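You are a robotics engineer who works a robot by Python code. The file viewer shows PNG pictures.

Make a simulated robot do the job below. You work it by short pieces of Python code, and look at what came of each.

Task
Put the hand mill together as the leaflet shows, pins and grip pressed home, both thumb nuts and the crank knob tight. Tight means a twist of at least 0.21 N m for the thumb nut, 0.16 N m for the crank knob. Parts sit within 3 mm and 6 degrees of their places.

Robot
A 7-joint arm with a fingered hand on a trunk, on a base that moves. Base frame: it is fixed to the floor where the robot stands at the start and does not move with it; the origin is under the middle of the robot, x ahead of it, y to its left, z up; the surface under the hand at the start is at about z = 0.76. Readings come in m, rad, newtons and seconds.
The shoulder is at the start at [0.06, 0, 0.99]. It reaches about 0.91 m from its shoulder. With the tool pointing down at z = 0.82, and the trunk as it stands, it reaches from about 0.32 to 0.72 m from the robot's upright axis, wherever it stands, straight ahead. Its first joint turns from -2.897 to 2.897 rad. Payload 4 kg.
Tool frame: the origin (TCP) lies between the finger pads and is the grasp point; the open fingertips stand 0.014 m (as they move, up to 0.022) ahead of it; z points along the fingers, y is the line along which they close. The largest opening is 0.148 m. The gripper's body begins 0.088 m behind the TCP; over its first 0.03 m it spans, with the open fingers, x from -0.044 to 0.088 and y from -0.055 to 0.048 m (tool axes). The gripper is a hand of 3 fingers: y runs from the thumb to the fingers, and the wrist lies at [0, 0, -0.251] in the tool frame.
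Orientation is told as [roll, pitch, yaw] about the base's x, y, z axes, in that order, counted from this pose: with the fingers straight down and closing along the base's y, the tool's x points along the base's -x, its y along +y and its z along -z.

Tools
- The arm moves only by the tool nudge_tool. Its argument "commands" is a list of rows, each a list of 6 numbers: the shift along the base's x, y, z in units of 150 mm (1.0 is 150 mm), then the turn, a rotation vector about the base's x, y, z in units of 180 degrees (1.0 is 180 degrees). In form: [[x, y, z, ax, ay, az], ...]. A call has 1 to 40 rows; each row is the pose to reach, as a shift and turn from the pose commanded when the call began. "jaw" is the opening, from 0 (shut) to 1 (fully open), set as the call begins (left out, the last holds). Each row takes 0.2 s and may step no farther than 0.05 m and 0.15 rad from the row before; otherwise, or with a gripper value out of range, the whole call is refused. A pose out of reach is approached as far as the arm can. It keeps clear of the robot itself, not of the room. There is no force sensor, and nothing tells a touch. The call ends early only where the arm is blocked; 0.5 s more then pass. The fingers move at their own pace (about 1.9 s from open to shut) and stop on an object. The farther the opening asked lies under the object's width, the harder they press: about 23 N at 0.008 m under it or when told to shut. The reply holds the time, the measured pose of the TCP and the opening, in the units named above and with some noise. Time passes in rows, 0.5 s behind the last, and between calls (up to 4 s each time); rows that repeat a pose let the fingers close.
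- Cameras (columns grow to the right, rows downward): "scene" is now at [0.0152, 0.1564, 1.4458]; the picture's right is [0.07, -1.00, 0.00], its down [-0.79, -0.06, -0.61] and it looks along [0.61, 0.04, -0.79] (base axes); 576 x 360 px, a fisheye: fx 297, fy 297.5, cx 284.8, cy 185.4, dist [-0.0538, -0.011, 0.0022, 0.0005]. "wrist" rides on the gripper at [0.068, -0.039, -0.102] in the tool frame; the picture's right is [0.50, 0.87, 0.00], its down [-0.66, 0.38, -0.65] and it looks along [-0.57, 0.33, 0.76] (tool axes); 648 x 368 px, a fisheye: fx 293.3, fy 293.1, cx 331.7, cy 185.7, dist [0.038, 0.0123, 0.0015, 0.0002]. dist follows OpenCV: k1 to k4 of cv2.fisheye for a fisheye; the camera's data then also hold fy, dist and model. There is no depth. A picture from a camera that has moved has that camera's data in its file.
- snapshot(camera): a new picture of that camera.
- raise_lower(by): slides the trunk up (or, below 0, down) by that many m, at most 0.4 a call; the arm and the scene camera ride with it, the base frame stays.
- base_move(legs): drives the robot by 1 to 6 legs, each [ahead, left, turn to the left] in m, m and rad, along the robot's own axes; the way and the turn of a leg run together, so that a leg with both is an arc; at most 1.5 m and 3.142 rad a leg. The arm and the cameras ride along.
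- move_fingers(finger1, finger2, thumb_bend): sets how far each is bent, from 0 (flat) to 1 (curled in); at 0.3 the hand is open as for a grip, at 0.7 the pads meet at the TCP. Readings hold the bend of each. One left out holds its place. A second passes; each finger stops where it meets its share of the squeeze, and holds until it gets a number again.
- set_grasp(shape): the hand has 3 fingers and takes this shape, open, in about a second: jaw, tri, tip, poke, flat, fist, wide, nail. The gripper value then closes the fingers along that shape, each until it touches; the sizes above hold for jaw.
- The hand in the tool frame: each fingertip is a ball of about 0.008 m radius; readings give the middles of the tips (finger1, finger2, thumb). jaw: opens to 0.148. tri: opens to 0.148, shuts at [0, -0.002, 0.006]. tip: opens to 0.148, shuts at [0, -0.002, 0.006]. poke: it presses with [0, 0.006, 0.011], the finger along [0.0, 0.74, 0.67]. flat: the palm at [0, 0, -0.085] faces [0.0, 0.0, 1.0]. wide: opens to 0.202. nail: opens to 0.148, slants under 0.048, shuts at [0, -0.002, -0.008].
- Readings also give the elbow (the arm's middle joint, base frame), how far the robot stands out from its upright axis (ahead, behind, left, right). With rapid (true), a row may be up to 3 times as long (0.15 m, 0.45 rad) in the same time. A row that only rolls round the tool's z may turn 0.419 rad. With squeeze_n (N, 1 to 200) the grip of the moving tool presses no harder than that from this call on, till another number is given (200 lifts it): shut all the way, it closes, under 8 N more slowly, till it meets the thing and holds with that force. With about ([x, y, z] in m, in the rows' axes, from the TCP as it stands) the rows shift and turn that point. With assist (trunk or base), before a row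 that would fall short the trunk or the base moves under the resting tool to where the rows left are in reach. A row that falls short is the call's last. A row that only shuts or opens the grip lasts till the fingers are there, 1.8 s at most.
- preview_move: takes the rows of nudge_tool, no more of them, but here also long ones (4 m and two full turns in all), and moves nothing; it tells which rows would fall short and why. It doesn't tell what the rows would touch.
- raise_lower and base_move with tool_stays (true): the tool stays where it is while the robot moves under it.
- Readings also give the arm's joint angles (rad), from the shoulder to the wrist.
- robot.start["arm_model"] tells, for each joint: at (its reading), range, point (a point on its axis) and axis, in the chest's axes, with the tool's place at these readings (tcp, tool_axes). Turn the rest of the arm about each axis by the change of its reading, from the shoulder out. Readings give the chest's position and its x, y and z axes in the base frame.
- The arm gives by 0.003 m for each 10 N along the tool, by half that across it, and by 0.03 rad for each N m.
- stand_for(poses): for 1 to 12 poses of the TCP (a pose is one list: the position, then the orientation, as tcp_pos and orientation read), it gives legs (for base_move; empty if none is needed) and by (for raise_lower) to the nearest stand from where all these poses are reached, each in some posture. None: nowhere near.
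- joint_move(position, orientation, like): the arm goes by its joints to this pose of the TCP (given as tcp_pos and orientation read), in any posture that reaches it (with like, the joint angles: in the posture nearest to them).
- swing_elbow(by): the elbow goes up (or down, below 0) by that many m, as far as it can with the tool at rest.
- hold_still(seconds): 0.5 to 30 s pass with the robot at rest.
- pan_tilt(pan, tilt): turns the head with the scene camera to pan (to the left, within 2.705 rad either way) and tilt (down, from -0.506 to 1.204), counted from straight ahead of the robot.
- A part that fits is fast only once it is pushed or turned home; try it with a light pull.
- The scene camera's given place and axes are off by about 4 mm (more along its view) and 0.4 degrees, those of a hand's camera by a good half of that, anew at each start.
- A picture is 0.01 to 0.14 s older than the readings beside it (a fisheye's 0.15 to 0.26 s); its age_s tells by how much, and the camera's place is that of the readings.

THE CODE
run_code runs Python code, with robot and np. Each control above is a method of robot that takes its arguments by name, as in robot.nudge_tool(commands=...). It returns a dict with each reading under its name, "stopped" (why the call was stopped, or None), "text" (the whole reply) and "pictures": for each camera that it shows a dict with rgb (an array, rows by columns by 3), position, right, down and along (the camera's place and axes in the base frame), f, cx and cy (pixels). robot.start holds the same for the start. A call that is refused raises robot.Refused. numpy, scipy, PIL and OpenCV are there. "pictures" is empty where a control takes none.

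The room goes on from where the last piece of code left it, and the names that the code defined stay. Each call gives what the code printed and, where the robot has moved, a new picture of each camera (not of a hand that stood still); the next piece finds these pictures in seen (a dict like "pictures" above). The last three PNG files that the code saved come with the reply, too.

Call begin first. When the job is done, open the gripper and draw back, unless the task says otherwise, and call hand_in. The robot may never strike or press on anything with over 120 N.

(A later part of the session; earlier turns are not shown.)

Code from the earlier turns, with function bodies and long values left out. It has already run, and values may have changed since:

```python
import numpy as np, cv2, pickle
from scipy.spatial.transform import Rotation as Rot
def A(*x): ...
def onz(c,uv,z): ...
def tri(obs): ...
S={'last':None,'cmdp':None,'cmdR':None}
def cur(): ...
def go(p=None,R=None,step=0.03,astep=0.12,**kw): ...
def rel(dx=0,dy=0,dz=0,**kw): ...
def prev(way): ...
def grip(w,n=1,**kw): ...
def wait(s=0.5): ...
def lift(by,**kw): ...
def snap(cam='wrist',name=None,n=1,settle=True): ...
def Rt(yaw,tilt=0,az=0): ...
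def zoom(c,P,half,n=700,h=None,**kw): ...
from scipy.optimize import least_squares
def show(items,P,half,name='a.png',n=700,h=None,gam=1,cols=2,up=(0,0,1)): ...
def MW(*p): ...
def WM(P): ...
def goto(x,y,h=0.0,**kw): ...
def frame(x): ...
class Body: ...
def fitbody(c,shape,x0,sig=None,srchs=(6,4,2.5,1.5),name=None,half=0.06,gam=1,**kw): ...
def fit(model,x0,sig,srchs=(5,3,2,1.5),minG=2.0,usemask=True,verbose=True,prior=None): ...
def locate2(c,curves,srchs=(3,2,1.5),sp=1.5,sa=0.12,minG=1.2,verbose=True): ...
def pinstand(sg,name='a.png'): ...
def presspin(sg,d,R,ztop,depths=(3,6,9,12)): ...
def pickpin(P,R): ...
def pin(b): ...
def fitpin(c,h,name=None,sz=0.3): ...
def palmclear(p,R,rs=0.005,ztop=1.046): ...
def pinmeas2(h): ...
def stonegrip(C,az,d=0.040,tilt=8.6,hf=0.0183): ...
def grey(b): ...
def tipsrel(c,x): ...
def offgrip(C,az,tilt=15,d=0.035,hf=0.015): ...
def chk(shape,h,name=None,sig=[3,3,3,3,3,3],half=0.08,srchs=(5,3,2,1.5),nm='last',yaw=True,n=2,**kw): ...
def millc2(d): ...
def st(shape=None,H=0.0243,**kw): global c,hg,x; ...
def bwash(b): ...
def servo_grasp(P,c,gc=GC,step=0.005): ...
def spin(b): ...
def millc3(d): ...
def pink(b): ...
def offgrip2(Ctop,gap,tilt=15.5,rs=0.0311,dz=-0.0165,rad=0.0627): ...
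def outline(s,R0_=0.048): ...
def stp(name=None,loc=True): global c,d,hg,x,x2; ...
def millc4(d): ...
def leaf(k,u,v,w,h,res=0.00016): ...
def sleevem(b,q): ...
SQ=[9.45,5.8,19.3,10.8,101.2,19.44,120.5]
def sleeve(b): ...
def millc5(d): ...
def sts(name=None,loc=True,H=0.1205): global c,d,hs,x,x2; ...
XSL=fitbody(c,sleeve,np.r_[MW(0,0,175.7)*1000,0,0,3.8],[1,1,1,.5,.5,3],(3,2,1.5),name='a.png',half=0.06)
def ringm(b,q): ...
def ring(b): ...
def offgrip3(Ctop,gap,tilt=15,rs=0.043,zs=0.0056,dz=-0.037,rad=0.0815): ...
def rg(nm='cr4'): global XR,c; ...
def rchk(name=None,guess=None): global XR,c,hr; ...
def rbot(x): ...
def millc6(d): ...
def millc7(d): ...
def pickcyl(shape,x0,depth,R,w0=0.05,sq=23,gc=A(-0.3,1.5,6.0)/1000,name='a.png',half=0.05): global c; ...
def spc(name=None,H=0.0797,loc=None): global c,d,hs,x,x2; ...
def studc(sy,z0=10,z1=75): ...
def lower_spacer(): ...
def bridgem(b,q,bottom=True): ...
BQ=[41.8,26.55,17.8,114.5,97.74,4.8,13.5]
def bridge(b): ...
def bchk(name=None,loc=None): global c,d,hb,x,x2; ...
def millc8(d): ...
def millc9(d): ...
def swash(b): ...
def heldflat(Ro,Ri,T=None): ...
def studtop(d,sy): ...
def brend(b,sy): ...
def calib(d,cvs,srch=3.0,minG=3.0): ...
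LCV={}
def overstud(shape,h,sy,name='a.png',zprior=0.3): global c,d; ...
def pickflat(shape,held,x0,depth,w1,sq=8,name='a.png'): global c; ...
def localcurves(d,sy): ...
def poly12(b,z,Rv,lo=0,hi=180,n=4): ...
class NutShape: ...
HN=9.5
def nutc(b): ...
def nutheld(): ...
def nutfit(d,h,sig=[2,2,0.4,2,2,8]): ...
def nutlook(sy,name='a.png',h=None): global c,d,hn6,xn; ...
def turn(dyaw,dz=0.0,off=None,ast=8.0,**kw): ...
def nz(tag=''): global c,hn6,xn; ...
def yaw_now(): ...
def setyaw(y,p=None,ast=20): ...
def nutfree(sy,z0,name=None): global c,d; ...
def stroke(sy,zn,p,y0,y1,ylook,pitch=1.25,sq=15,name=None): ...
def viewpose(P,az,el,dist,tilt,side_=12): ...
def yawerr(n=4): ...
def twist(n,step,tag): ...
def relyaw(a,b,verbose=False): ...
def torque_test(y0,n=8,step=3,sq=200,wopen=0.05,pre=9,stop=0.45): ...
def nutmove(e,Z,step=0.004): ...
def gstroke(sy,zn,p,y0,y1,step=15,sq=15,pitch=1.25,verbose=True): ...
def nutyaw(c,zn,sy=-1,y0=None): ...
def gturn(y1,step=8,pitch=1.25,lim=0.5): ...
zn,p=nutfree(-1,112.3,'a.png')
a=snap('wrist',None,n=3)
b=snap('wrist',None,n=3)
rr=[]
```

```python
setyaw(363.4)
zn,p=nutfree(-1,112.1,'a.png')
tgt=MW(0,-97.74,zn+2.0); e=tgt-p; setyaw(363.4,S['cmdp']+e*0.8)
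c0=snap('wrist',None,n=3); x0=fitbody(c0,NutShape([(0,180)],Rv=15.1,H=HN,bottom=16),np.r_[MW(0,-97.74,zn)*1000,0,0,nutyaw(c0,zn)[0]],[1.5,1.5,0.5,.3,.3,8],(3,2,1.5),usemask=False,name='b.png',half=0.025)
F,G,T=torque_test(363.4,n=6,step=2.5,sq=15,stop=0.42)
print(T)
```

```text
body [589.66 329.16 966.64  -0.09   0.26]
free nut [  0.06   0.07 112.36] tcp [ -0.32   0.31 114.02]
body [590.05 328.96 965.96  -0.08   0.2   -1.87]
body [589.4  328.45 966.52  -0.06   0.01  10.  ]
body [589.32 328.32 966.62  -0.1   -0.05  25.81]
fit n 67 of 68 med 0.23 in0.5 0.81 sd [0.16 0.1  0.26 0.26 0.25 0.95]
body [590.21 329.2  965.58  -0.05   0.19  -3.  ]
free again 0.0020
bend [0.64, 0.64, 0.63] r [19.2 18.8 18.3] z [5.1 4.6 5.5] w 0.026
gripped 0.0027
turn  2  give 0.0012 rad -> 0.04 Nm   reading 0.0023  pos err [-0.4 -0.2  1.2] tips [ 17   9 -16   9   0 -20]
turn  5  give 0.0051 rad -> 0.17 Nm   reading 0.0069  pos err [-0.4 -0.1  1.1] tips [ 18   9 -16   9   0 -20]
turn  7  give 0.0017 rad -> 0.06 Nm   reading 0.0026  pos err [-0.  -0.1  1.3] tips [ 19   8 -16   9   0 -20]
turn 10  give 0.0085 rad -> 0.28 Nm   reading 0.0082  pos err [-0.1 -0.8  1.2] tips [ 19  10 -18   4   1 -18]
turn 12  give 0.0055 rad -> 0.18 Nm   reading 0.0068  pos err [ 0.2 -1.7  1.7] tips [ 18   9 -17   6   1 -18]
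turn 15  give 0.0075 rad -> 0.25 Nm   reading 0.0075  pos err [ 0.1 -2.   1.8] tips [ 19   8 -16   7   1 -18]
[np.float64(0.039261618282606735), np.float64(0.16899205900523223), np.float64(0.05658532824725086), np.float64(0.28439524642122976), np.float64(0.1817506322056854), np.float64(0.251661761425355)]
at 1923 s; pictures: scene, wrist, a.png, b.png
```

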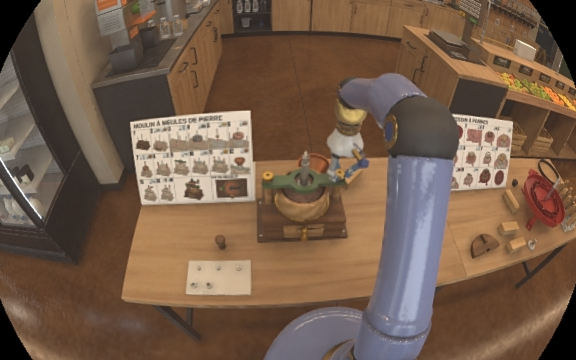

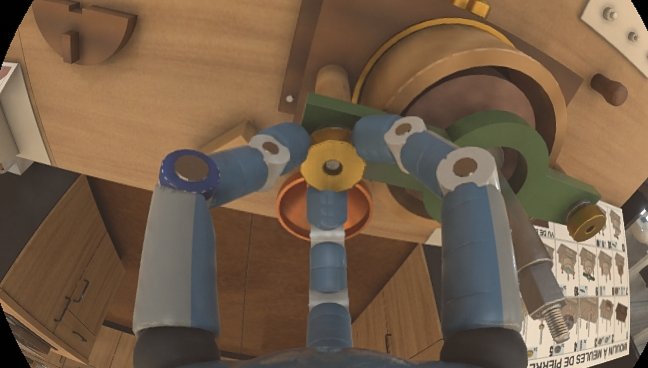

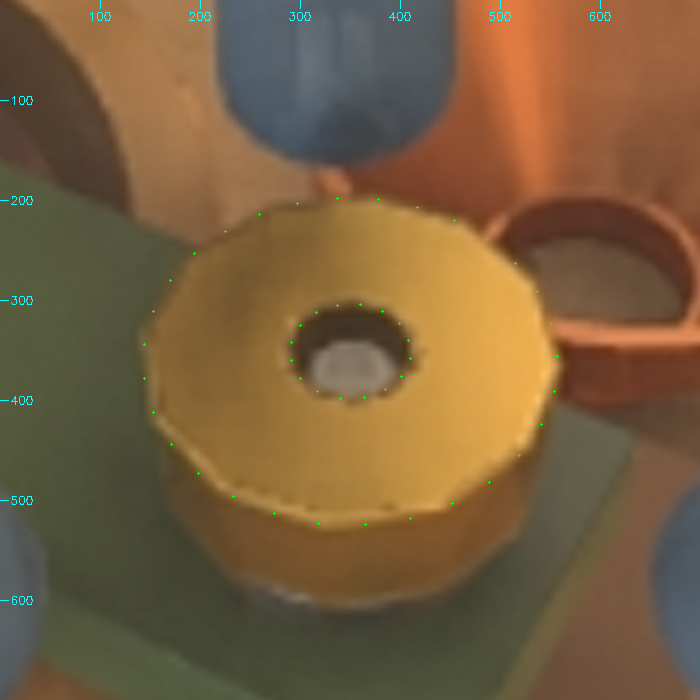

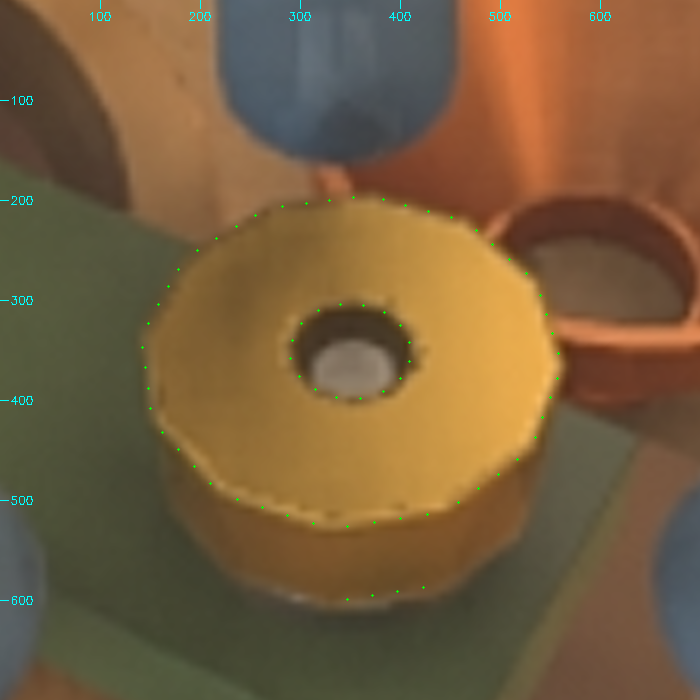

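```python
grip(0.05,quiet=True); wait(0.5)
setyaw(363.4); zn,p=nutfree(-1,112.3)
c1=snap('wrist',None,n=3); x1=fitbody(c1,NutShape([(0,180)],Rv=15.1,H=HN,bottom=16),x0,[1.5,1.5,0.5,.3,.3,8],(3,2,1.5),usemask=False)
tgt=MW(0,-97.74,zn+2.0); e=tgt-p; setyaw(363.4,S['cmdp']+e*0.8)
F,G,T=torque_test(363.4,n=8,step=2.5,sq=200,stop=0.42)
a=snap('wrist',None,n=3); r0=Rot.from_matrix(cur()[1]@S['cmdR'].T).as_rotvec()[2]
grip(0.05,quiet=True); wait(0.5)
b=snap('wrist',None,n=3); r1=Rot.from_matrix(cur()[1]@S['cmdR'].T).as_rotvec()[2]
print('spring-back',relyaw(a,b,True),r1-r0)
setyaw(363.4); zn,p=nutfree(-1,112.3,'a.png')
c2=snap('wrist',None,n=3); x2=fitbody(c2,NutShape([(0,180)],Rv=15.1,H=HN,bottom=16),x1,[1.5,1.5,0.5,.3,.3,8],(3,2,1.5),usemask=False)
```

```text
body [589.67 329.21 966.57  -0.16   0.39]
free nut [  0.07   0.12 112.29] tcp [  0.28   0.88 113.81]
fit n 67 of 68 med 0.19 in0.5 0.79 sd [0.16 0.1  0.25 0.26 0.25 0.95]
body [590.11 329.96 965.05  -0.04   0.16  -2.69]
free again -0.0035
bend [0.64, 0.64, 0.63] r [18.9 19.9 18.3] z [4.8 5.  6.3] w 0.0245
gripped -0.0034
turn  2  give 0.0013 rad -> 0.04 Nm   reading 0.0023  pos err [-0.4  0.2 -0.3] tips [ 16   9 -16  10   0 -18]
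turn  5  give 0.0055 rad -> 0.18 Nm   reading 0.0099  pos err [-0.2  0.3 -0.2] tips [ 17  10 -16  11   0 -18]
turn  7  give 0.0060 rad -> 0.20 Nm   reading 0.0086  pos err [-0.   0.5 -0.2] tips [ 17   8 -15  10   0 -18]
turn 10  give 0.0028 rad -> 0.09 Nm   reading 0.0042  pos err [-0.5  0.2  1.5] tips [ 17   8 -16  10   0 -18]
turn 12  give 0.0075 rad -> 0.25 Nm   reading 0.0078  pos err [-0.5  0.4  1.4] tips [ 17   8 -17   9   0 -18]
turn 15  give 0.0032 rad -> 0.11 Nm   reading 0.0035  pos err [-1.1 -2.4  1.2] tips [ 17  11 -18   1   0 -16]
turn 17  give -0.0034 rad -> -0.11 Nm   reading -0.0029  pos err [ 0.7 -2.5  1.6] tips [ 19  10 -17   4   0 -16]
turn 20  give -0.0062 rad -> -0.21 Nm   reading -0.0053  pos err [ 0.9 -2.8  1.8] tips [ 20   9 -16   7  -1 -16]
177 0.0905278062576258 [-0.59  2.15  0.19 -0.46  1.75  5.5 ]
spring-back 0.005496440990710089 0.004999999766895723
body [589.58 329.28 966.69  -0.05   0.3 ]
free nut [ -0.02   0.19 112.41] tcp [ -0.21  -1.2  114.13]
fit n 68 of 68 med 0.24 in0.5 0.72 sd [0.16 0.11 0.26 0.26 0.25 0.94]
body [590.73 330.   965.04  -0.11   0.08 -10.2 ]
at 1958 s; pictures: scene, wrist, a.png
```

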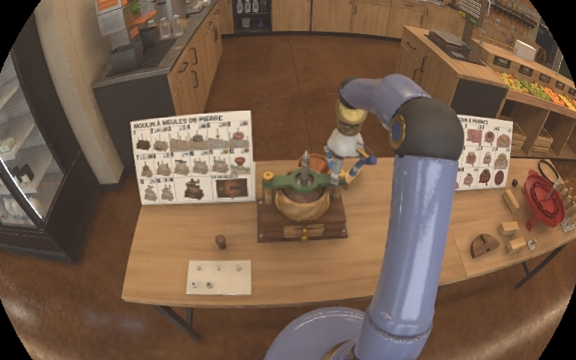

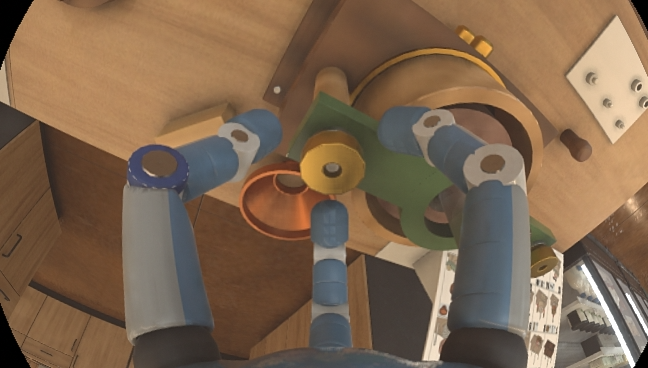

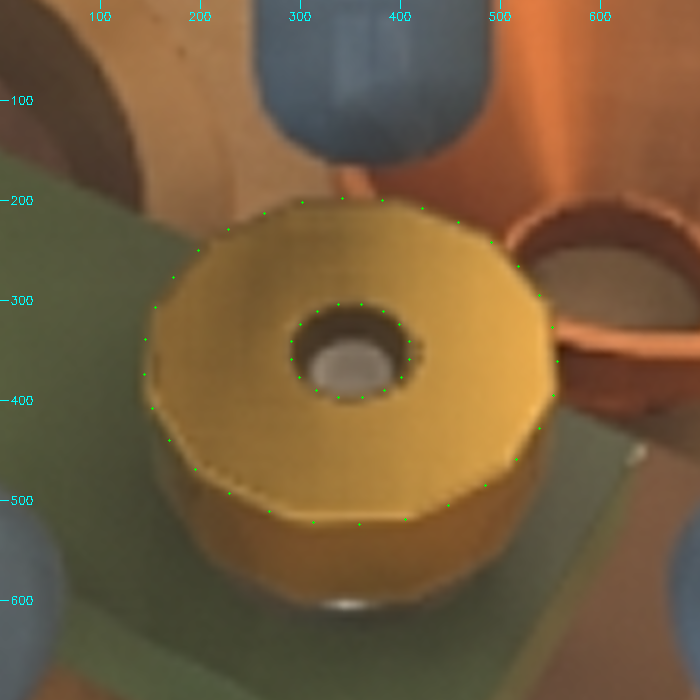

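```python
NS=NutShape([(0,180)],Rv=15.1,H=HN,bottom=16)
def nutang(x0):
    c=snap('wrist',None,n=4); d=locate2(c,lambda d:LCV[SY],srchs=(3,2,1.5),sp=1.2,sa=0.08,verbose=False)
    return fitbody(d,NS,x0,[1.0,1.0,0.5,.3,.3,8],(3,2,1.5),usemask=False)
def qs(): return np.array(S['last']['joint angles'])
def twist(y0,n,step=2.5,sq=15,stop=0.011):
    p0=S['cmdp'].copy(); Q=[]
    setyaw(y0+9,p0); setyaw(y0+3,p0); setyaw(y0,p0); Q=[qs()]
    for i in range(n): setyaw(y0-step*(i+1),p0); Q.append(qs())
    setyaw(y0+9,p0); setyaw(y0+3,p0); setyaw(y0,p0); print('free again',np.round((qs()-Q[0])*1000))
    grip(0.033,quiet=True); grip(0.0,n=2,squeeze_n=sq,quiet=True); wait(1); print('gripped   ',np.round((qs()-Q[0])*1000),S['last']['grip_width'])
    for i in range(n):
        setyaw(y0-step*(i+1),p0); dq=qs()-Q[i+1]
        print('turn %4.1f'%(step*(i+1)),np.round(dq*1000),'pos err',np.round((np.array(S['last']['tcp_pos'])-S['cmdp'])*1000,1),'tips',np.round(np.array(S['last']['fingertips'])[:,:2].ravel()*1000).astype(int))
        if -dq[6]>=stop or np.linalg.norm(np.array(S['last']['tcp_pos'])-S['cmdp'])>0.005: break
    a=snap('wrist',None,n=3); q0=qs()
    grip(0.05,quiet=True); wait(0.5); b=snap('wrist',None,n=3); q1=qs()
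    print('spring-back joints',np.round((q1-q0)*1000),'camera',relyaw(a,b,True))
SY=-1
x2=nutang(x2)
tgt=MW(0,-97.74,zn+2.0); e=tgt-p; setyaw(363.4,S['cmdp']+e*0.8)
twist(363.4,5,sq=15)
setyaw(363.4); x3=nutang(x2)
```

```text
fit n 68 of 68 med 0.21 in0.5 0.74 sd [0.16 0.11 0.25 0.26 0.25 0.94]
body [590.39 329.85 965.25  -0.18  -0.06 -10.18]
free again [ 2. -4.  6.  7. -3. -7.  1.]
gripped    [ 2. -4.  6.  9. -3. -9.  3.] 0.0242
turn  2.5 [ 1.  3.  5. -2. -7.  1.  2.] pos err [-0.5  0.1 -0.9] tips [ 17  10 -16  10   0 -20]
turn  5.0 [ 1.  3.  5.  0. -5.  0.  4.] pos err [ 0.7 -0.6  0.2] tips [ 17   9 -15  10   0 -20]
turn  7.5 [ 0.  3.  4. -3. -6.  1.  1.] pos err [ 0.9 -0.4  0.3] tips [ 19  10 -15  10   0 -20]
turn 10.0 [ 1.  3.  3. -1. -7.  1. -2.] pos err [ 1.  -0.4  0.3] tips [ 18   8 -16  11   0 -20]
turn 12.5 [ 0.  2.  5. -1. -9.  0. -2.] pos err [ 1.1 -0.4  0.3] tips [ 18   8 -16  11   0 -20]
123 0.2048574894785702 [-1.19  1.01  0.49  1.3   0.75 -7.3 ]
spring-back joints [ 0. -2. -1.  1.  2.  1.  5.] camera -0.007299378355538355
fit n 67 of 68 med 0.16 in0.5 0.79 sd [0.15 0.1  0.25 0.26 0.24 0.93]
body [590.39 329.66 965.43  -0.12  -0.2  -10.19]
at 1976 s; pictures: scene, wrist
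```

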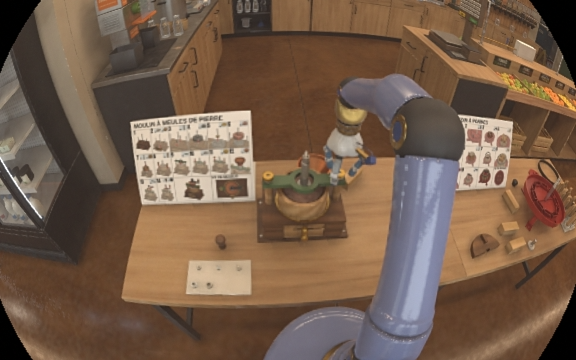

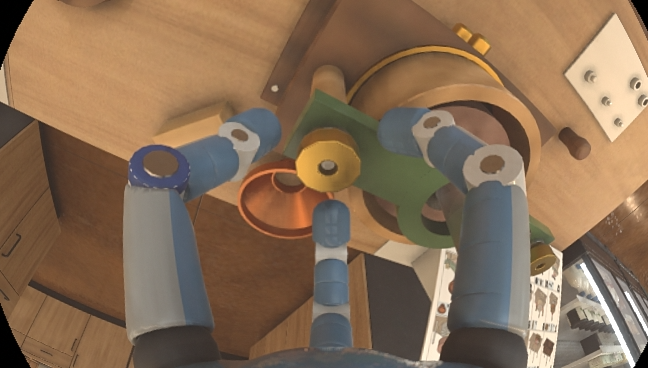

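```python
rel(0,0,0.05,step=0.01); rel(0,0,0.07,step=0.02)
goto(0.016,0.49)
print(S['cmdp'])
setyaw(303.4,MW(0,97.74,232))
go(MW(0,97.74,135),step=0.015)
SY=1
zn,p=nutfree(1,111.9,'a.png')
```

```text
at [0.5897 0.3307 1.0187] err mm [-0.5  1.   0.6] rot err [ 0.4  0.  -0.2] w 0.0513 q [ 0.15  0.55  0.22  1.41 -0.11  1.2  -1.55]
at [0.5885 0.3305 1.0872] err mm [-1.7  0.8 -0.9] rot err [ 0.4  0.  -0.2] w 0.0513 q [ 0.15  0.5   0.22  1.25 -0.1   1.39 -1.56]
t 1980.6 tcp [0.5956, 0.487, 1.0876] rpy [0.3 0.  3.3] w 0.0513 bend [0.57, 0.56, 0.56] q [ 0.15  0.51  0.22  1.25 -0.1   1.39 -1.56] stop None
[0.0154, 0.4869, -0.005]
[0.5955 0.4871 1.0874]
at [0.5783 0.5226 0.9897] err mm [ 0.3 -1.6  0.4] rot err [ 0.   0.  -0.1] w 0.0513 q [-0.03  0.52  0.05  1.54 -0.03  1.09 -0.5 ]
body [578.17 524.24 965.91   0.16   0.62]
free nut [  0.16  -0.   111.63] tcp [ -0.48  -0.99 134.91]
at 1986 s; pictures: scene, wrist, a.png
```

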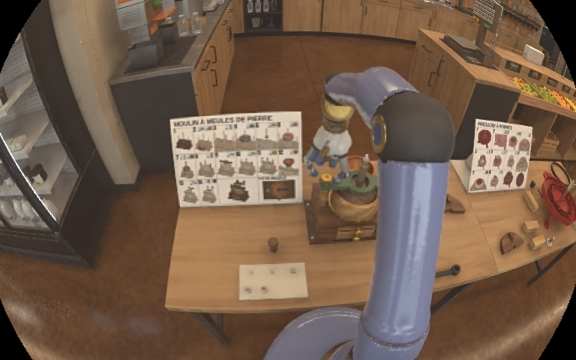

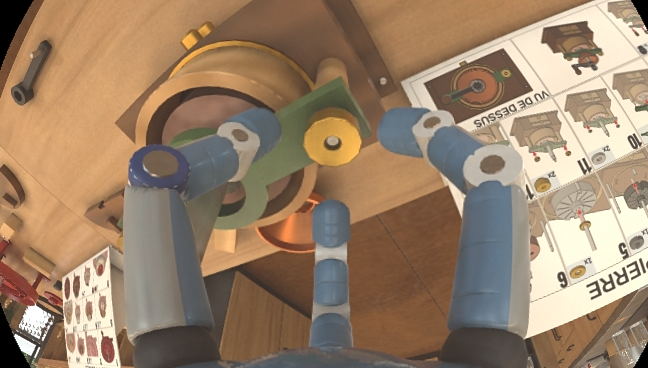

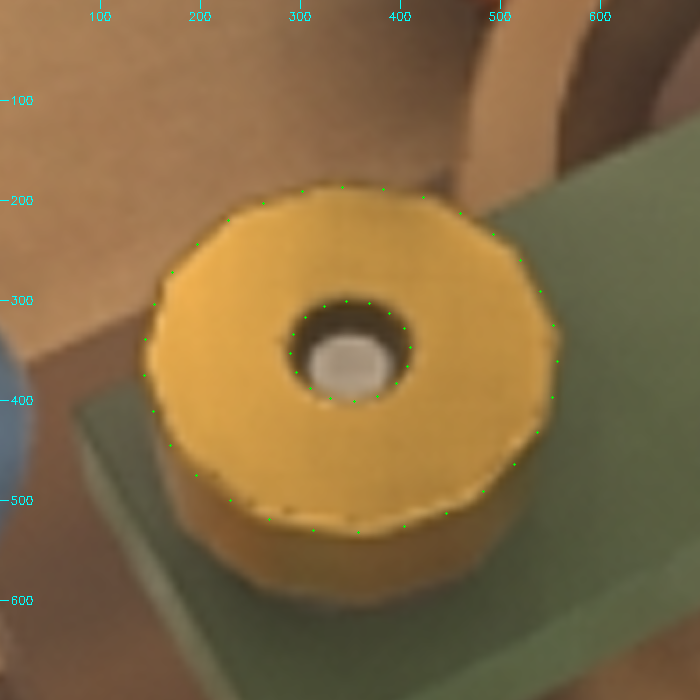

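```python
tgt=MW(0,97.74,113.9); e=tgt-p; go(S['cmdp']+e,step=0.006)
zn,p=nutfree(1,111.9)
e=tgt-p; setyaw(303.4,S['cmdp']+e*0.8)
cands=[nutang(np.r_[MW(0,97.74,111.9)*1000,0,0,yw]) for yw in (0,10,20)]
c=snap('wrist',None,n=3)
```

```text
at [0.5785 0.5241 0.9671] err mm [ 0.1 -1.1 -1.2] rot err [ 0.1 -0.1 -0. ] w 0.0513 q [-0.04  0.54  0.05  1.57 -0.03  1.03 -0.49]
body [578.15 524.21 966.18   0.23   0.66]
free nut [  0.14  -0.03 111.9 ] tcp [ -0.15   0.14 113.95]
fit n 68 of 68 med 0.33 in0.5 0.68 sd [0.19 0.11 0.27 0.26 0.24 1.03]
body [579.02 523.67 964.79   0.04   0.08   7.14]
fit n 68 of 68 med 0.33 in0.5 0.65 sd [0.19 0.11 0.27 0.26 0.24 1.06]
body [579.12 523.64 964.67   0.09   0.1    8.46]
fit n 68 of 68 med 0.32 in0.5 0.69 sd [0.18 0.11 0.27 0.26 0.24 1.02]
body [579.04 523.67 964.76   0.08   0.08   8.42]
at 1990 s; pictures: scene, wrist
```

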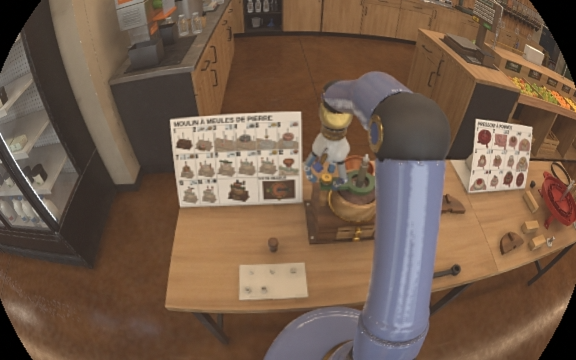

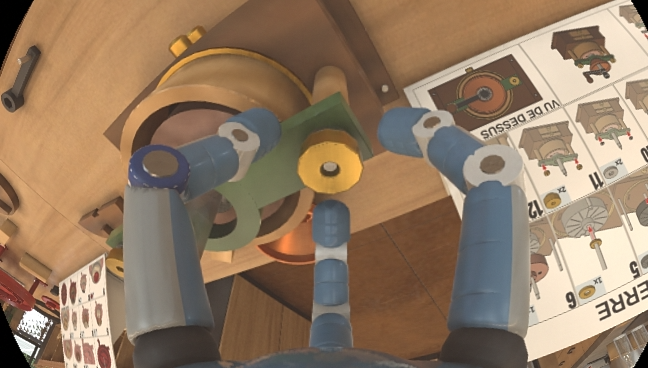

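```python
xl=cands[1]
twist(303.4,6,sq=15)
setyaw(303.4); xl2=nutang(xl)
```

```text
free again [ 3.  2.  1.  0. -1. -1.  2.]
gripped    [ 3.  2.  1.  0. -1. -1.  2.] 0.0244
turn  2.5 [ 0.  2.  2.  0. -4.  1.  3.] pos err [ 0.1  1.2 -1. ] tips [ 16   8 -16  10   0 -21]
turn  5.0 [ 2.  4.  2. -5. -4.  2.  2.] pos err [ 0.2  0.9 -1. ] tips [ 17   8 -15  10   0 -21]
turn  7.5 [ 2.  4.  2. -5. -5.  4.  2.] pos err [-0.4 -0.4  0.6] tips [ 17   7 -15  11   0 -21]
turn 10.0 [ 4.  4.  3. -4. -5.  2. -5.] pos err [-0.3 -0.5  0.6] tips [ 17   7 -15  11   0 -21]
turn 12.5 [ 4.  2.  4. -6. -5.  3. -7.] pos err [-0.3 -0.6  0.6] tips [ 18   7 -15  11   0 -21]
turn 15.0 [ 2.  6.  1. -4. -6.  0. -7.] pos err [-0.3 -0.6  0.5] tips [ 17   8 -15  11   0 -21]
281 0.04415498295594489 [ -0.24   1.61   0.95   0.93   0.52 -11.23]
spring-back joints [-2. -2. -1.  2.  1.  1. 13.] camera -0.011229326499275742
fit n 68 of 68 med 0.27 in0.5 0.76 sd [0.17 0.11 0.25 0.26 0.24 0.97]
body [579.53 523.33 964.14   0.14  -0.11   8.53]
at 2008 s; pictures: scene, wrist
```

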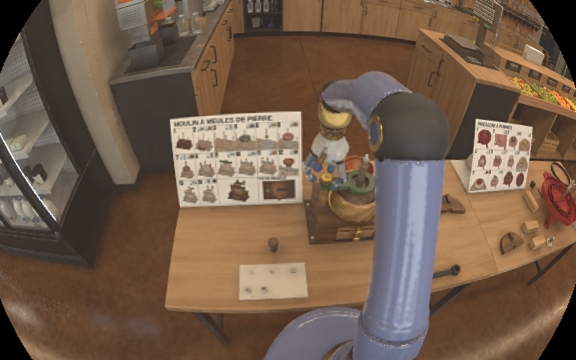

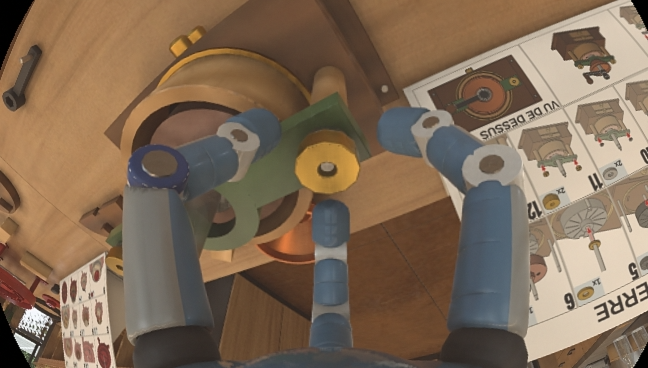

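```python
rel(0,0,0.05,step=0.01); rel(0,0,0.09,step=0.02)
lift(0.07)
goto(0.10,0.36)
print(S['last']['chest position'],S['cmdp'],S['last']['elbow'],S['last']['stands out'])
grip(0.10)
prev([(A(0.76,0.39,1.10),Rt(330)),(A(0.76,0.39,0.9),Rt(330)),(A(0.76,0.39,0.80),Rt(330))])
```

```text
at [0.5783 0.5239 1.0188] err mm [-0.3 -1.2  0.6] rot err [-0.2 -0.2 -0. ] w 0.0519 q [-0.04  0.49  0.06  1.49 -0.03  1.17 -0.48]
at [0.579  0.5244 1.1081] err mm [ 0.4 -0.7 -0.1] rot err [-0.2 -0.2 -0. ] w 0.0519 q [-0.04  0.44  0.06  1.28 -0.03  1.42 -0.49]
t 2012.8 tcp [0.5777, 0.5249, 1.1784] rpy [  0.   -0.3 -56.6] w 0.0519 bend [0.57, 0.57, 0.56] q [-0.04  0.44  0.05  1.27 -0.02  1.43 -0.49] stop None
t 2014.6 tcp [0.6652, 0.399, 1.1789] rpy [ -0.1  -0.2 -56.4] w 0.0519 bend [0.57, 0.57, 0.56] q [-0.04  0.44  0.05  1.27 -0.02  1.43 -0.49] stop None
[0.1041, 0.3604, 0.003]
[0.1047, 0.3608, 1.1506] [0.6647 0.4001 1.1778] [0.3412, 0.3677, 1.44] [0.629, 0.346, 0.329, 0.32]
at [0.665  0.3979 1.1783] err mm [ 0.3 -2.2  0.5] rot err [-0. -0. -0.] w 0.0971 q [-0.04  0.44  0.05  1.27 -0.02  1.43 -0.49]
every row is in reach
fingertips at the last pose, as now bent (base frame): [[0.731, 0.438, 0.795], [0.817, 0.387, 0.795], [0.731, 0.339, 0.795]]
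at 2017 s; pictures: scene, wrist
```

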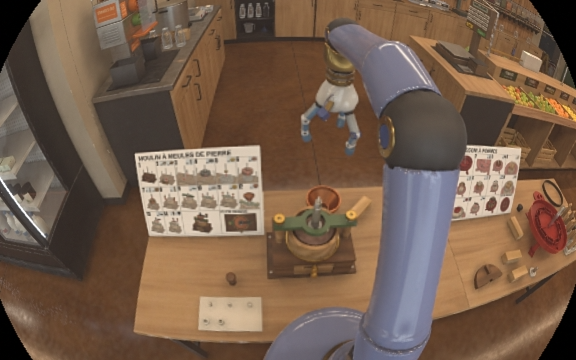

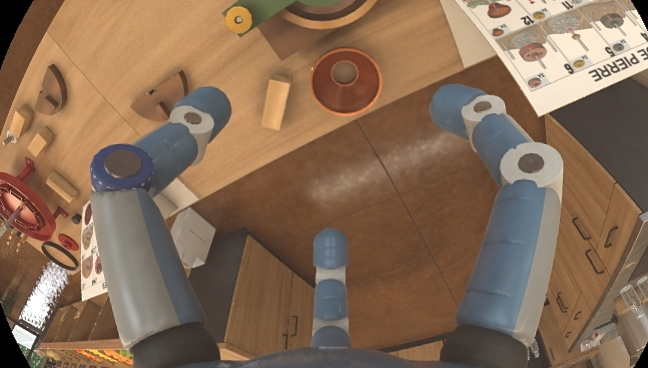

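```python
grip(0.148)
go(A(0.77,0.39,1.12),Rt(330)); 
setyaw(240); go(A(0.765,0.39,0.93),step=0.025); h1=snap('wrist','h1',n=3)
setyaw(330); h2=snap('wrist','h2',n=3)
setyaw(420); h3=snap('wrist','h3',n=3)
P=A(0.757,0.39,0.79)
show([(h1,[]),(h2,[]),(h3,[])],P,0.075,'a.png',700)
```

```text
at [0.6655 0.3982 1.1789] err mm [ 0.8 -1.9  1.1] rot err [-0. -0. -0.] w 0.1476 q [-0.04  0.44  0.05  1.27 -0.02  1.43 -0.49]
at [0.769  0.3889 1.1212] err mm [-1.  -1.1  1.2] rot err [-0.3 -0.   0.1] w 0.1476 q [-0.    0.88  0.12  0.7  -0.1   1.57 -0.96]
at [0.7654 0.3887 0.9316] err mm [ 0.4 -1.3  1.6] rot err [ 0.1  0.  -0.1] w 0.1476 q [-0.1   0.99 -0.11  1.09  0.11  1.07  0.52]
at 2032 s; pictures: scene, wrist, a.png
```

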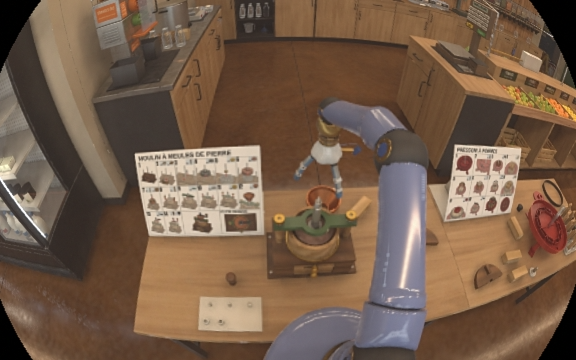

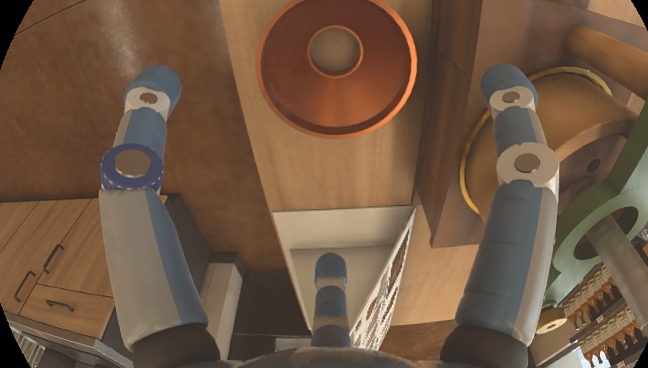

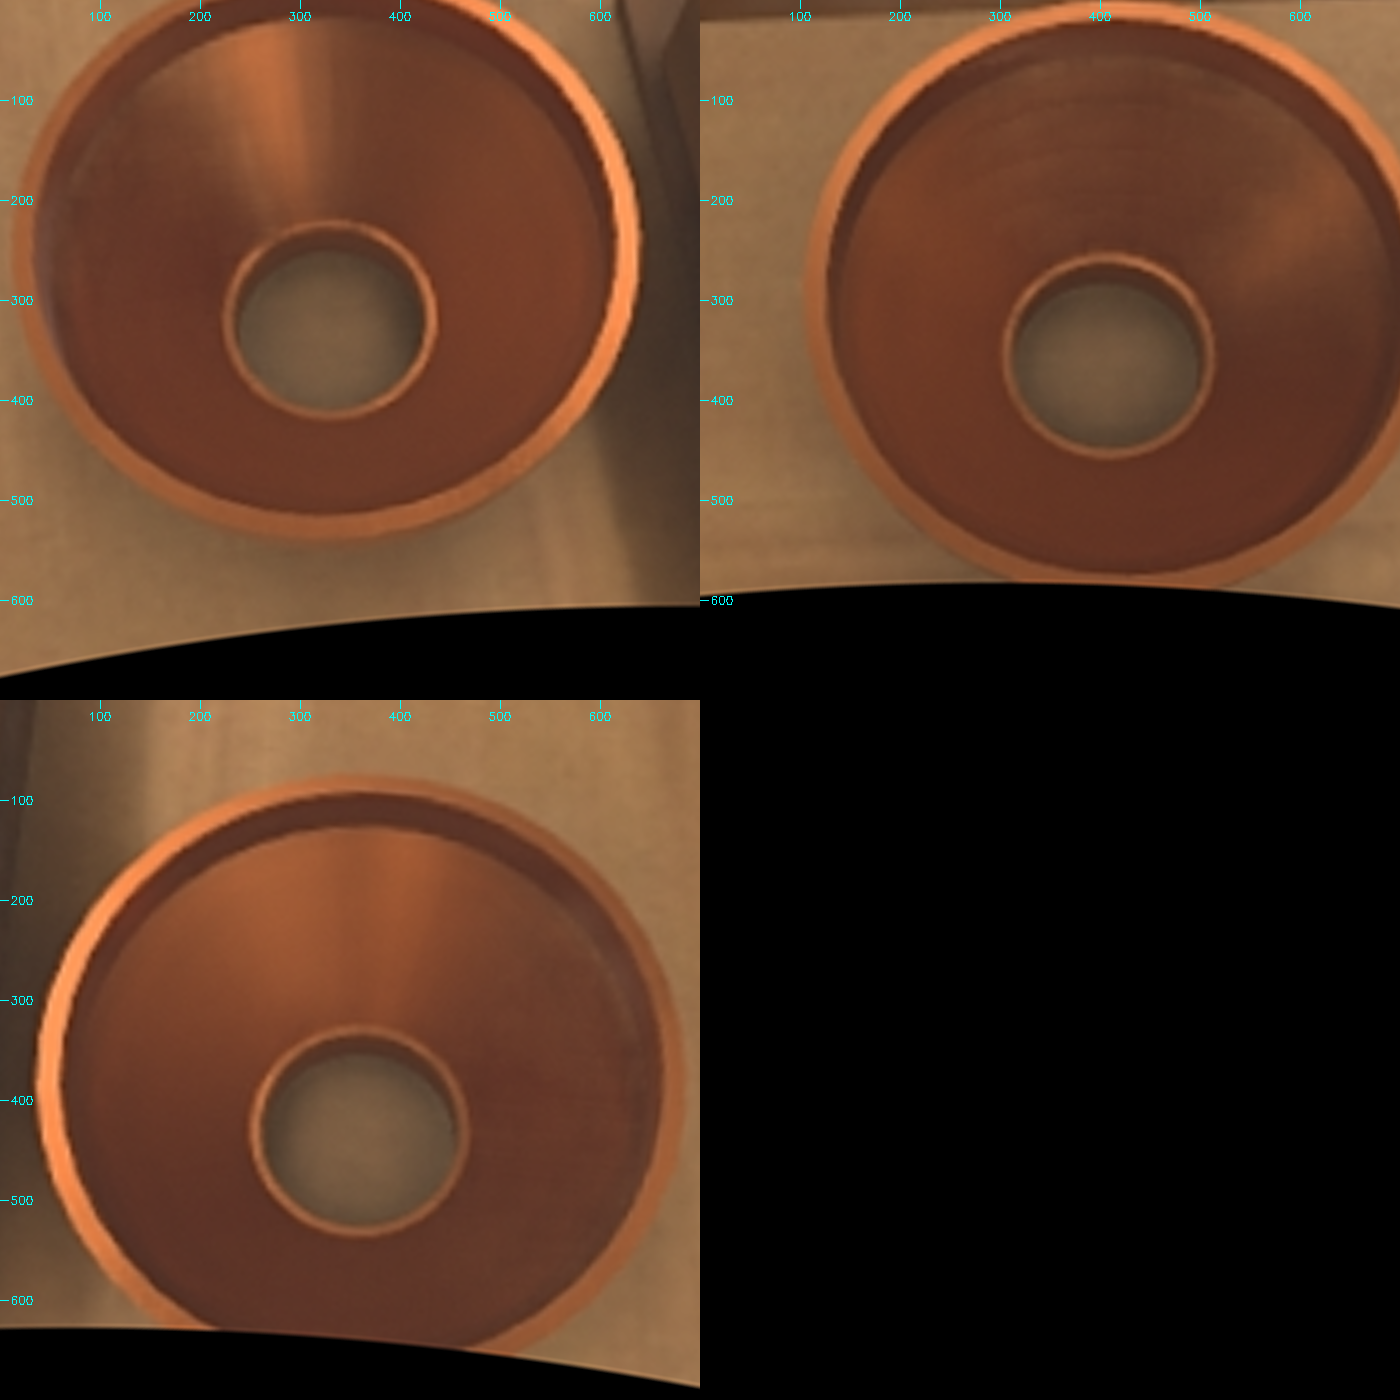

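```python
def zpix(c,P,half,n,uv):
    z=zoom(c,P,half,n); return z
Zs=[zoom(cc,P,0.075,700) for cc in (h1,h2,h3)]
print(tri([(Zs[0],(326,241)),(Zs[1],(420,296)),(Zs[2],(362,379))]))
print(tri([(Zs[0],(330,319)),(Zs[1],(408,355)),(Zs[2],(359,430))]))
```

```text
(array([0.7603, 0.3759, 0.8162]), [[-0.5, 1.7], [3.2, 0.1], [-0.4, -1.8]])
(array([0.7603, 0.3768, 0.7744]), [[-0.5, -0.7], [0.1, 1.5], [1.1, -0.7]])
at 2032 s; pictures: none, as the robot has not moved
```

```python
def hopm(b,q):
    # z=0 at the rim top; q: Ro,Ri,band,Rn_i,Rn_o,zn,zb
    Ro,Ri,band,Rni,Rno,zn,zb=q
    return [b.circ(0,Ro,60),b.circ(0,Ri,60),b.far(-band,Ri,50,16),b.circ(-zn,Rni,24),b.circ(-zn,Rno,24),b.far(-zb,Rni,45,8)]
def m(x):
    return [(cc,hopm(Body(cc,x[:3]/1000,np.eye(3)),x[3:])) for cc in (h1,h2,h3)]
x0=np.r_[760.3,376.2,816,58.5,55,12,21,23,42,56]
xh=fit(m,x0,[3,3,3,2,2,3,2,2,3,3],(4,3,2,1.5))
print(np.round(xh,2))
show(m(xh),A(0.760,0.376,0.80),0.07,'a.png',700)
```

```text
fit n 478 of 576 med 0.30 in0.5 0.66 sd [0.04 0.04 0.15 0.08 0.06 0.19]
[760.42 376.73 815.37  59.89  53.63   0.75  23.42  23.46  43.42  57.97]
at 2032 s; pictures: a.png
```

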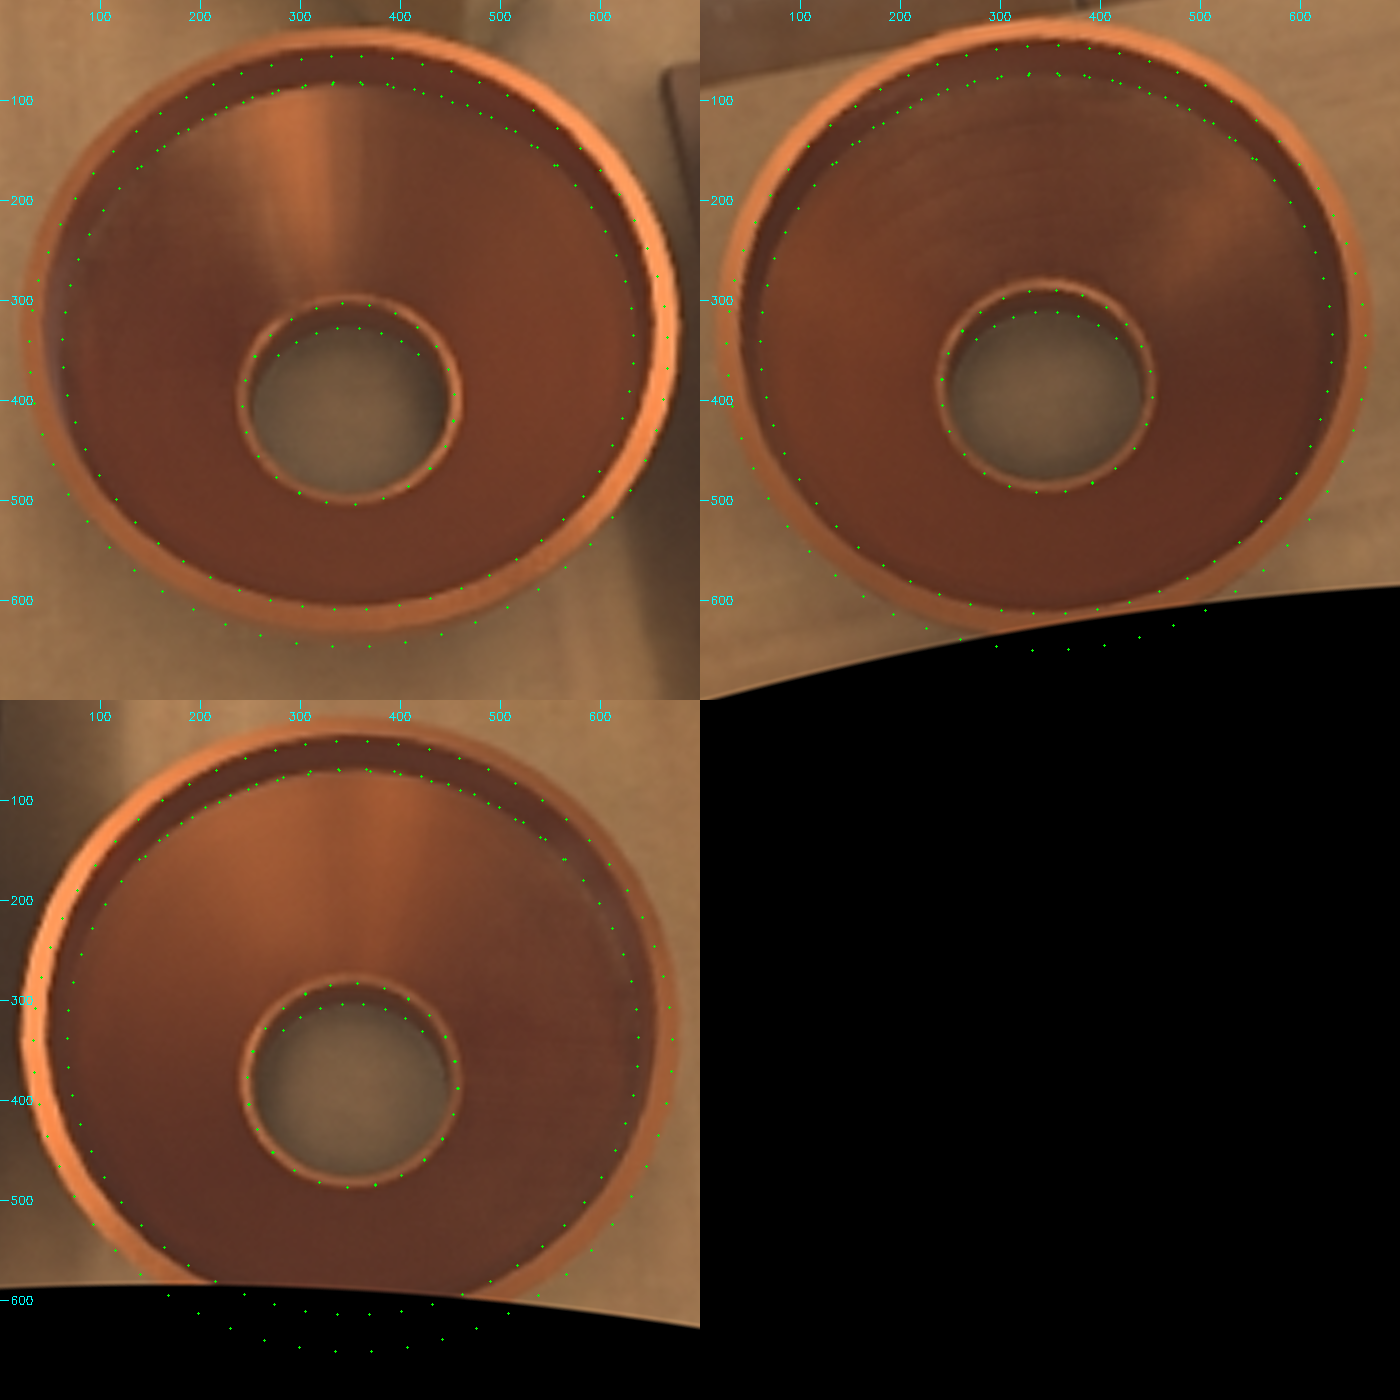

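```python
P=A(0.760,0.376,0.80); Zs=[zoom(cc,P,0.07,700) for cc in (h1,h2,h3)]
def circfit(pts,x0):
    def f(x):
        r=[]
        for z,uvs in pts:
            for uv in uvs:
                Q=onz(z,uv,x[2]/1000)*1000; r.append(np.hypot(Q[0]-x[0],Q[1]-x[1])-x[3])
        return r
    r=least_squares(f,x0); print(np.round(r.x,2),np.round(r.fun,1)); return r.x
circfit([(Zs[0],[(350,28),(20,320),(682,325),(345,633)]),(Zs[1],[(345,17),(17,320),(672,320)]),(Zs[2],[(350,15),(21,325),(681,320)])],[760,376,825,58])
circfit([(Zs[0],[(350,45),(42,320),(655,325),(345,605)]),(Zs[1],[(345,37),(40,320),(648,320),(340,610)]),(Zs[2],[(350,35),(47,325),(657,320)])],[760,376,825,54])
x0=np.r_[760.3,376.2,824,59,55,11,21.5,24,50,64]
xh=fit(m,x0,[3,3,3,2,2,3,2,2,3,3],(2.5,2,1.5))
print(np.round(xh,2))
show(m(xh),A(0.760,0.376,0.80),0.07,'a.png',700)
```

```text
[760.17 376.92 826.3   59.06] [-0.1  0.1  0.6  0.1  0.5 -0.4 -0.5 -0.3 -0.  -0.1]
[760.43 376.88 826.65  54.56] [ 0.1  0.3  0.5  0.2  0.1 -0.1 -0.3 -0.3 -0.3  0.  -0.2]
fit n 546 of 576 med 0.16 in0.5 0.95 sd [0.03 0.03 0.09 0.04 0.04 0.15]
[760.29 376.88 826.53  58.82  54.69  13.69  22.1   24.24  50.39  65.11]
at 2032 s; pictures: a.png
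```

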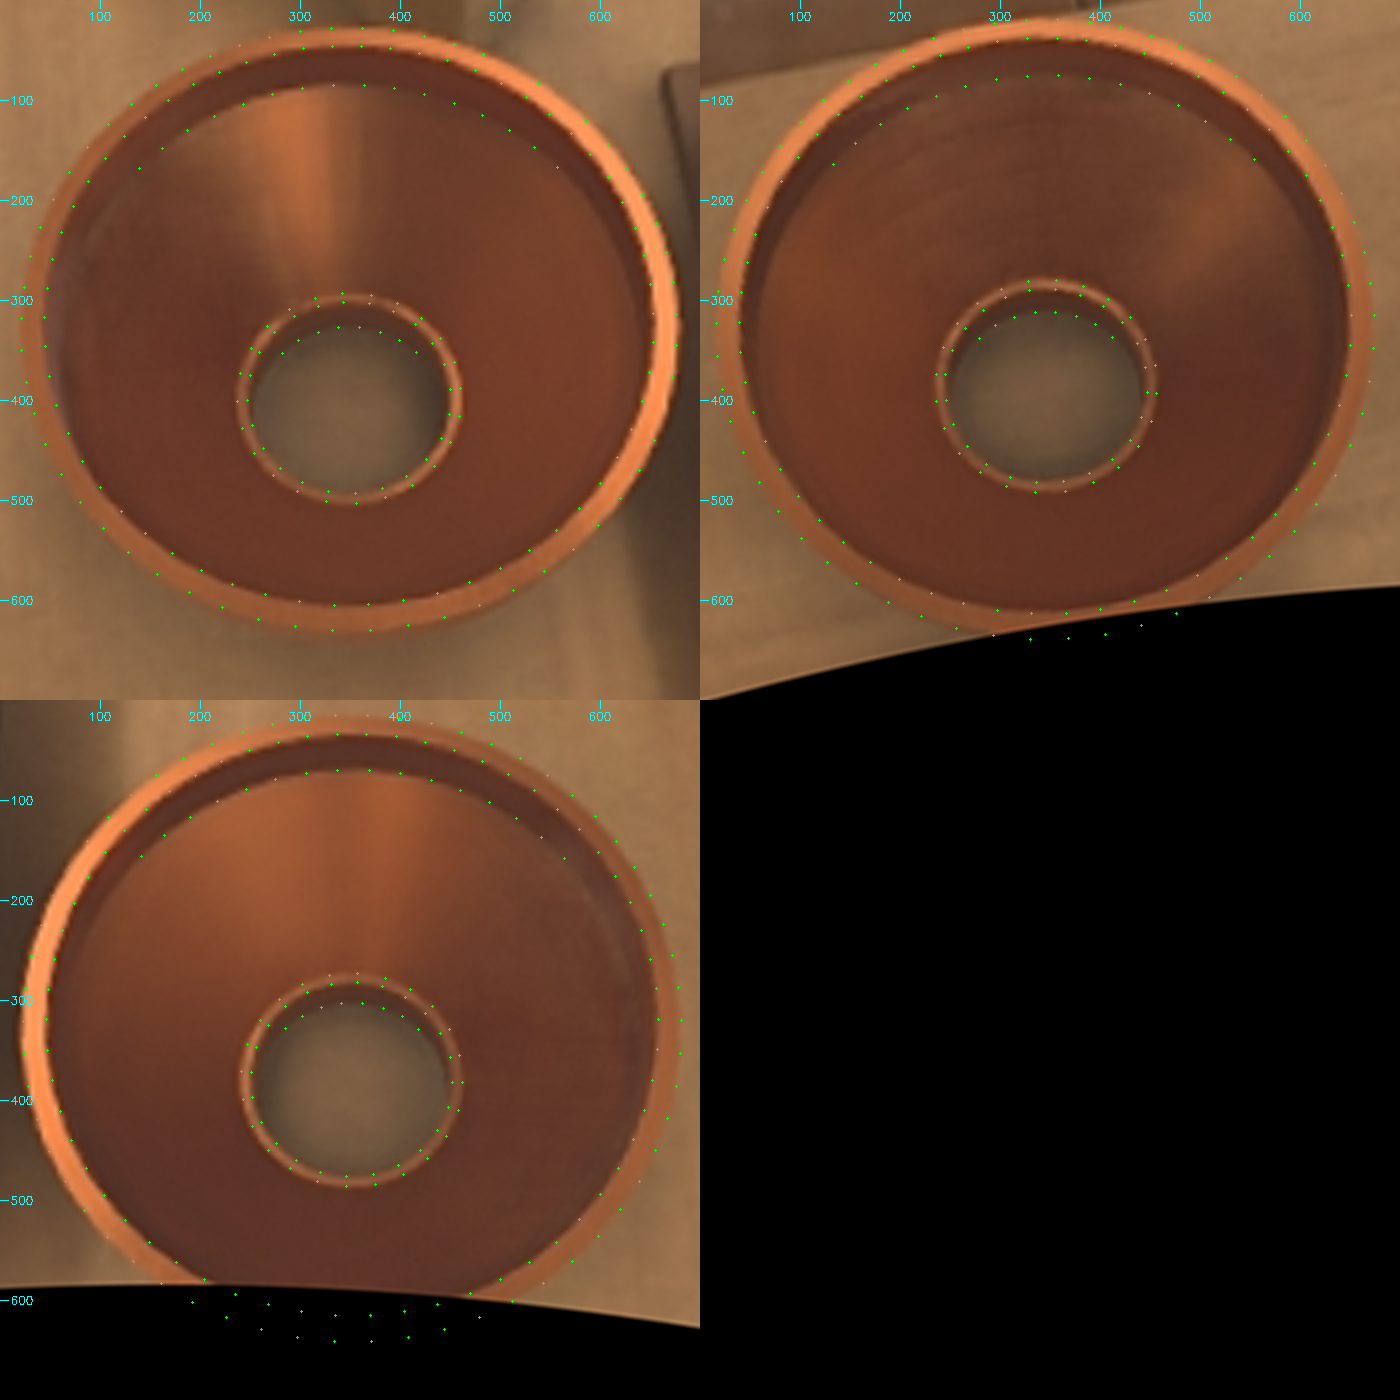

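```python
HQ=xh[3:].copy(); XH=xh[:3].copy()
go(A(0.78,0.38,1.0),step=0.02); setyaw(210,A(0.78,0.38,1.10)); 
go(A(0.70,0.40,1.12)); grip(0.118)
go(MW(0,0,250)); go(MW(0,0,215),step=0.012)
m1=snap('wrist','m1',n=3)
print(BQ,SQ,XSL)
```

```text
at [0.7815 0.3797 1.0017] err mm [ 1.5 -0.3  1.7] rot err [-0.   0.  -0.2] w 0.1476 q [ 0.2   1.02  0.54  0.91 -0.47  1.32 -2.38]
at [0.702  0.4005 1.1214] err mm [2.  0.5 1.4] rot err [-0.  -0.2 -0. ] w 0.1476 q [-0.13  0.58 -0.1   1.23  0.06  1.33  1.09]
at [0.702  0.4003 1.1214] err mm [2.  0.3 1.4] rot err [ 0.  -0.1 -0.1] w 0.1159 q [-0.13  0.58 -0.1   1.23  0.06  1.34  1.09]
at [0.5837 0.425  1.1055] err mm [-0.1 -1.7  1.2] rot err [-0.  -0.2 -0. ] w 0.1159 q [-0.23  0.25 -0.09  1.79  0.02  1.1   1.18]
at [0.5837 0.4255 1.0707] err mm [-0.1 -1.2  1.4] rot err [ 0.  -0.1 -0.1] w 0.1159 q [-0.22  0.29 -0.09  1.84  0.03  1.01  1.18]
[41.8, 26.55, 17.8, 114.5, 97.74, 4.8, 13.5] [9.45, 5.8, 19.3, 10.8, 101.2, 19.44, 120.5] [ 584.7138  427.1959 1030.4903   -0.4785   -0.079     4.669 ]
at 2045 s; pictures: scene, wrist
```

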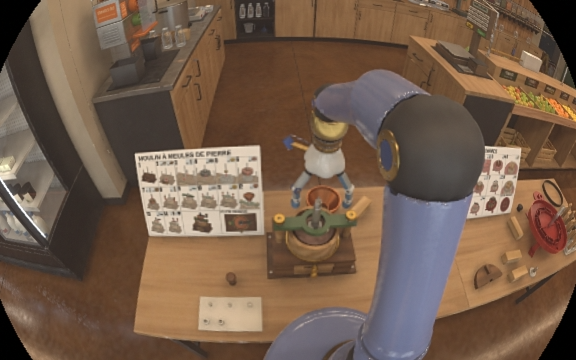

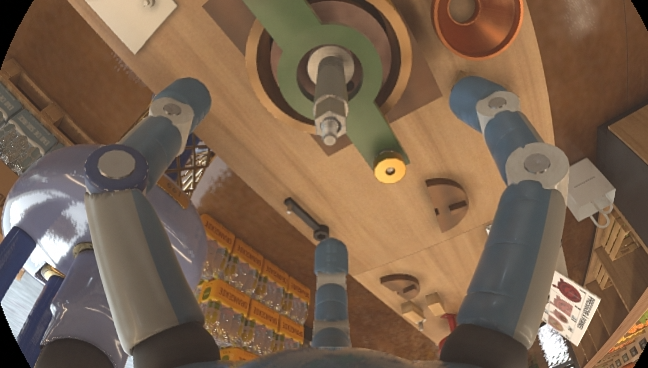

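```python
go(MW(0,0,165),step=0.012)
m2=snap('wrist','m2',n=4)
def ringc(b): return [b.arc(0,41.8,30,150,14),b.arc(0,41.8,210,330,14),b.arc(0,26.55,b.az-125+0,b.az+125,24)]
x0=np.r_[MW(0,0,93.7)*1000,0,0,93.4]
xr=fitbody(m2,lambda b:bridge(b)[:3],x0,[2,2,0.5,.1,.1,.1],(3,2,1.5))
print('ring',WM(xr[:3]/1000))
xs=fitbody(m2,lambda b:sleeve(b)[:10],np.r_[MW(0,0,176)*1000,0,0,4.4],[2,2,0.5,.5,.5,3],(3,2,1.5))
print('sleeve',WM(xs[:3]/1000),len(sleeve(Body(m2,*frame(xs)))))
show([(m2,bridge(Body(m2,*frame(xr)))[:3]+sleeve(Body(m2,*frame(xs))))],MW(0,0,125),0.06,'a.png',1000)
```

```text
at [0.5836 0.4253 1.0197] err mm [-0.2 -1.4  0.4] rot err [ 0.   0.  -0.1] w 0.1159 q [-0.22  0.37 -0.09  1.91  0.04  0.87  1.17]
fit n 51 of 56 med 0.08 in0.5 0.92 sd [0.09 0.12 0.23 0.1  0.1  0.1 ]
body [582.86 425.89 947.89  -0.    -0.    93.4 ]
ring [-0.995  -0.7117 93.6076]
fit n 69 of 72 med 0.21 in0.5 0.81 sd [0.12 0.2  0.29 0.24 0.16 1.17]
body [ 584.13  426.89 1030.69   -0.21   -0.21    4.32]
sleeve [  0.3319   0.2119 176.4085] 12
at 2046 s; pictures: scene, wrist, a.png
```

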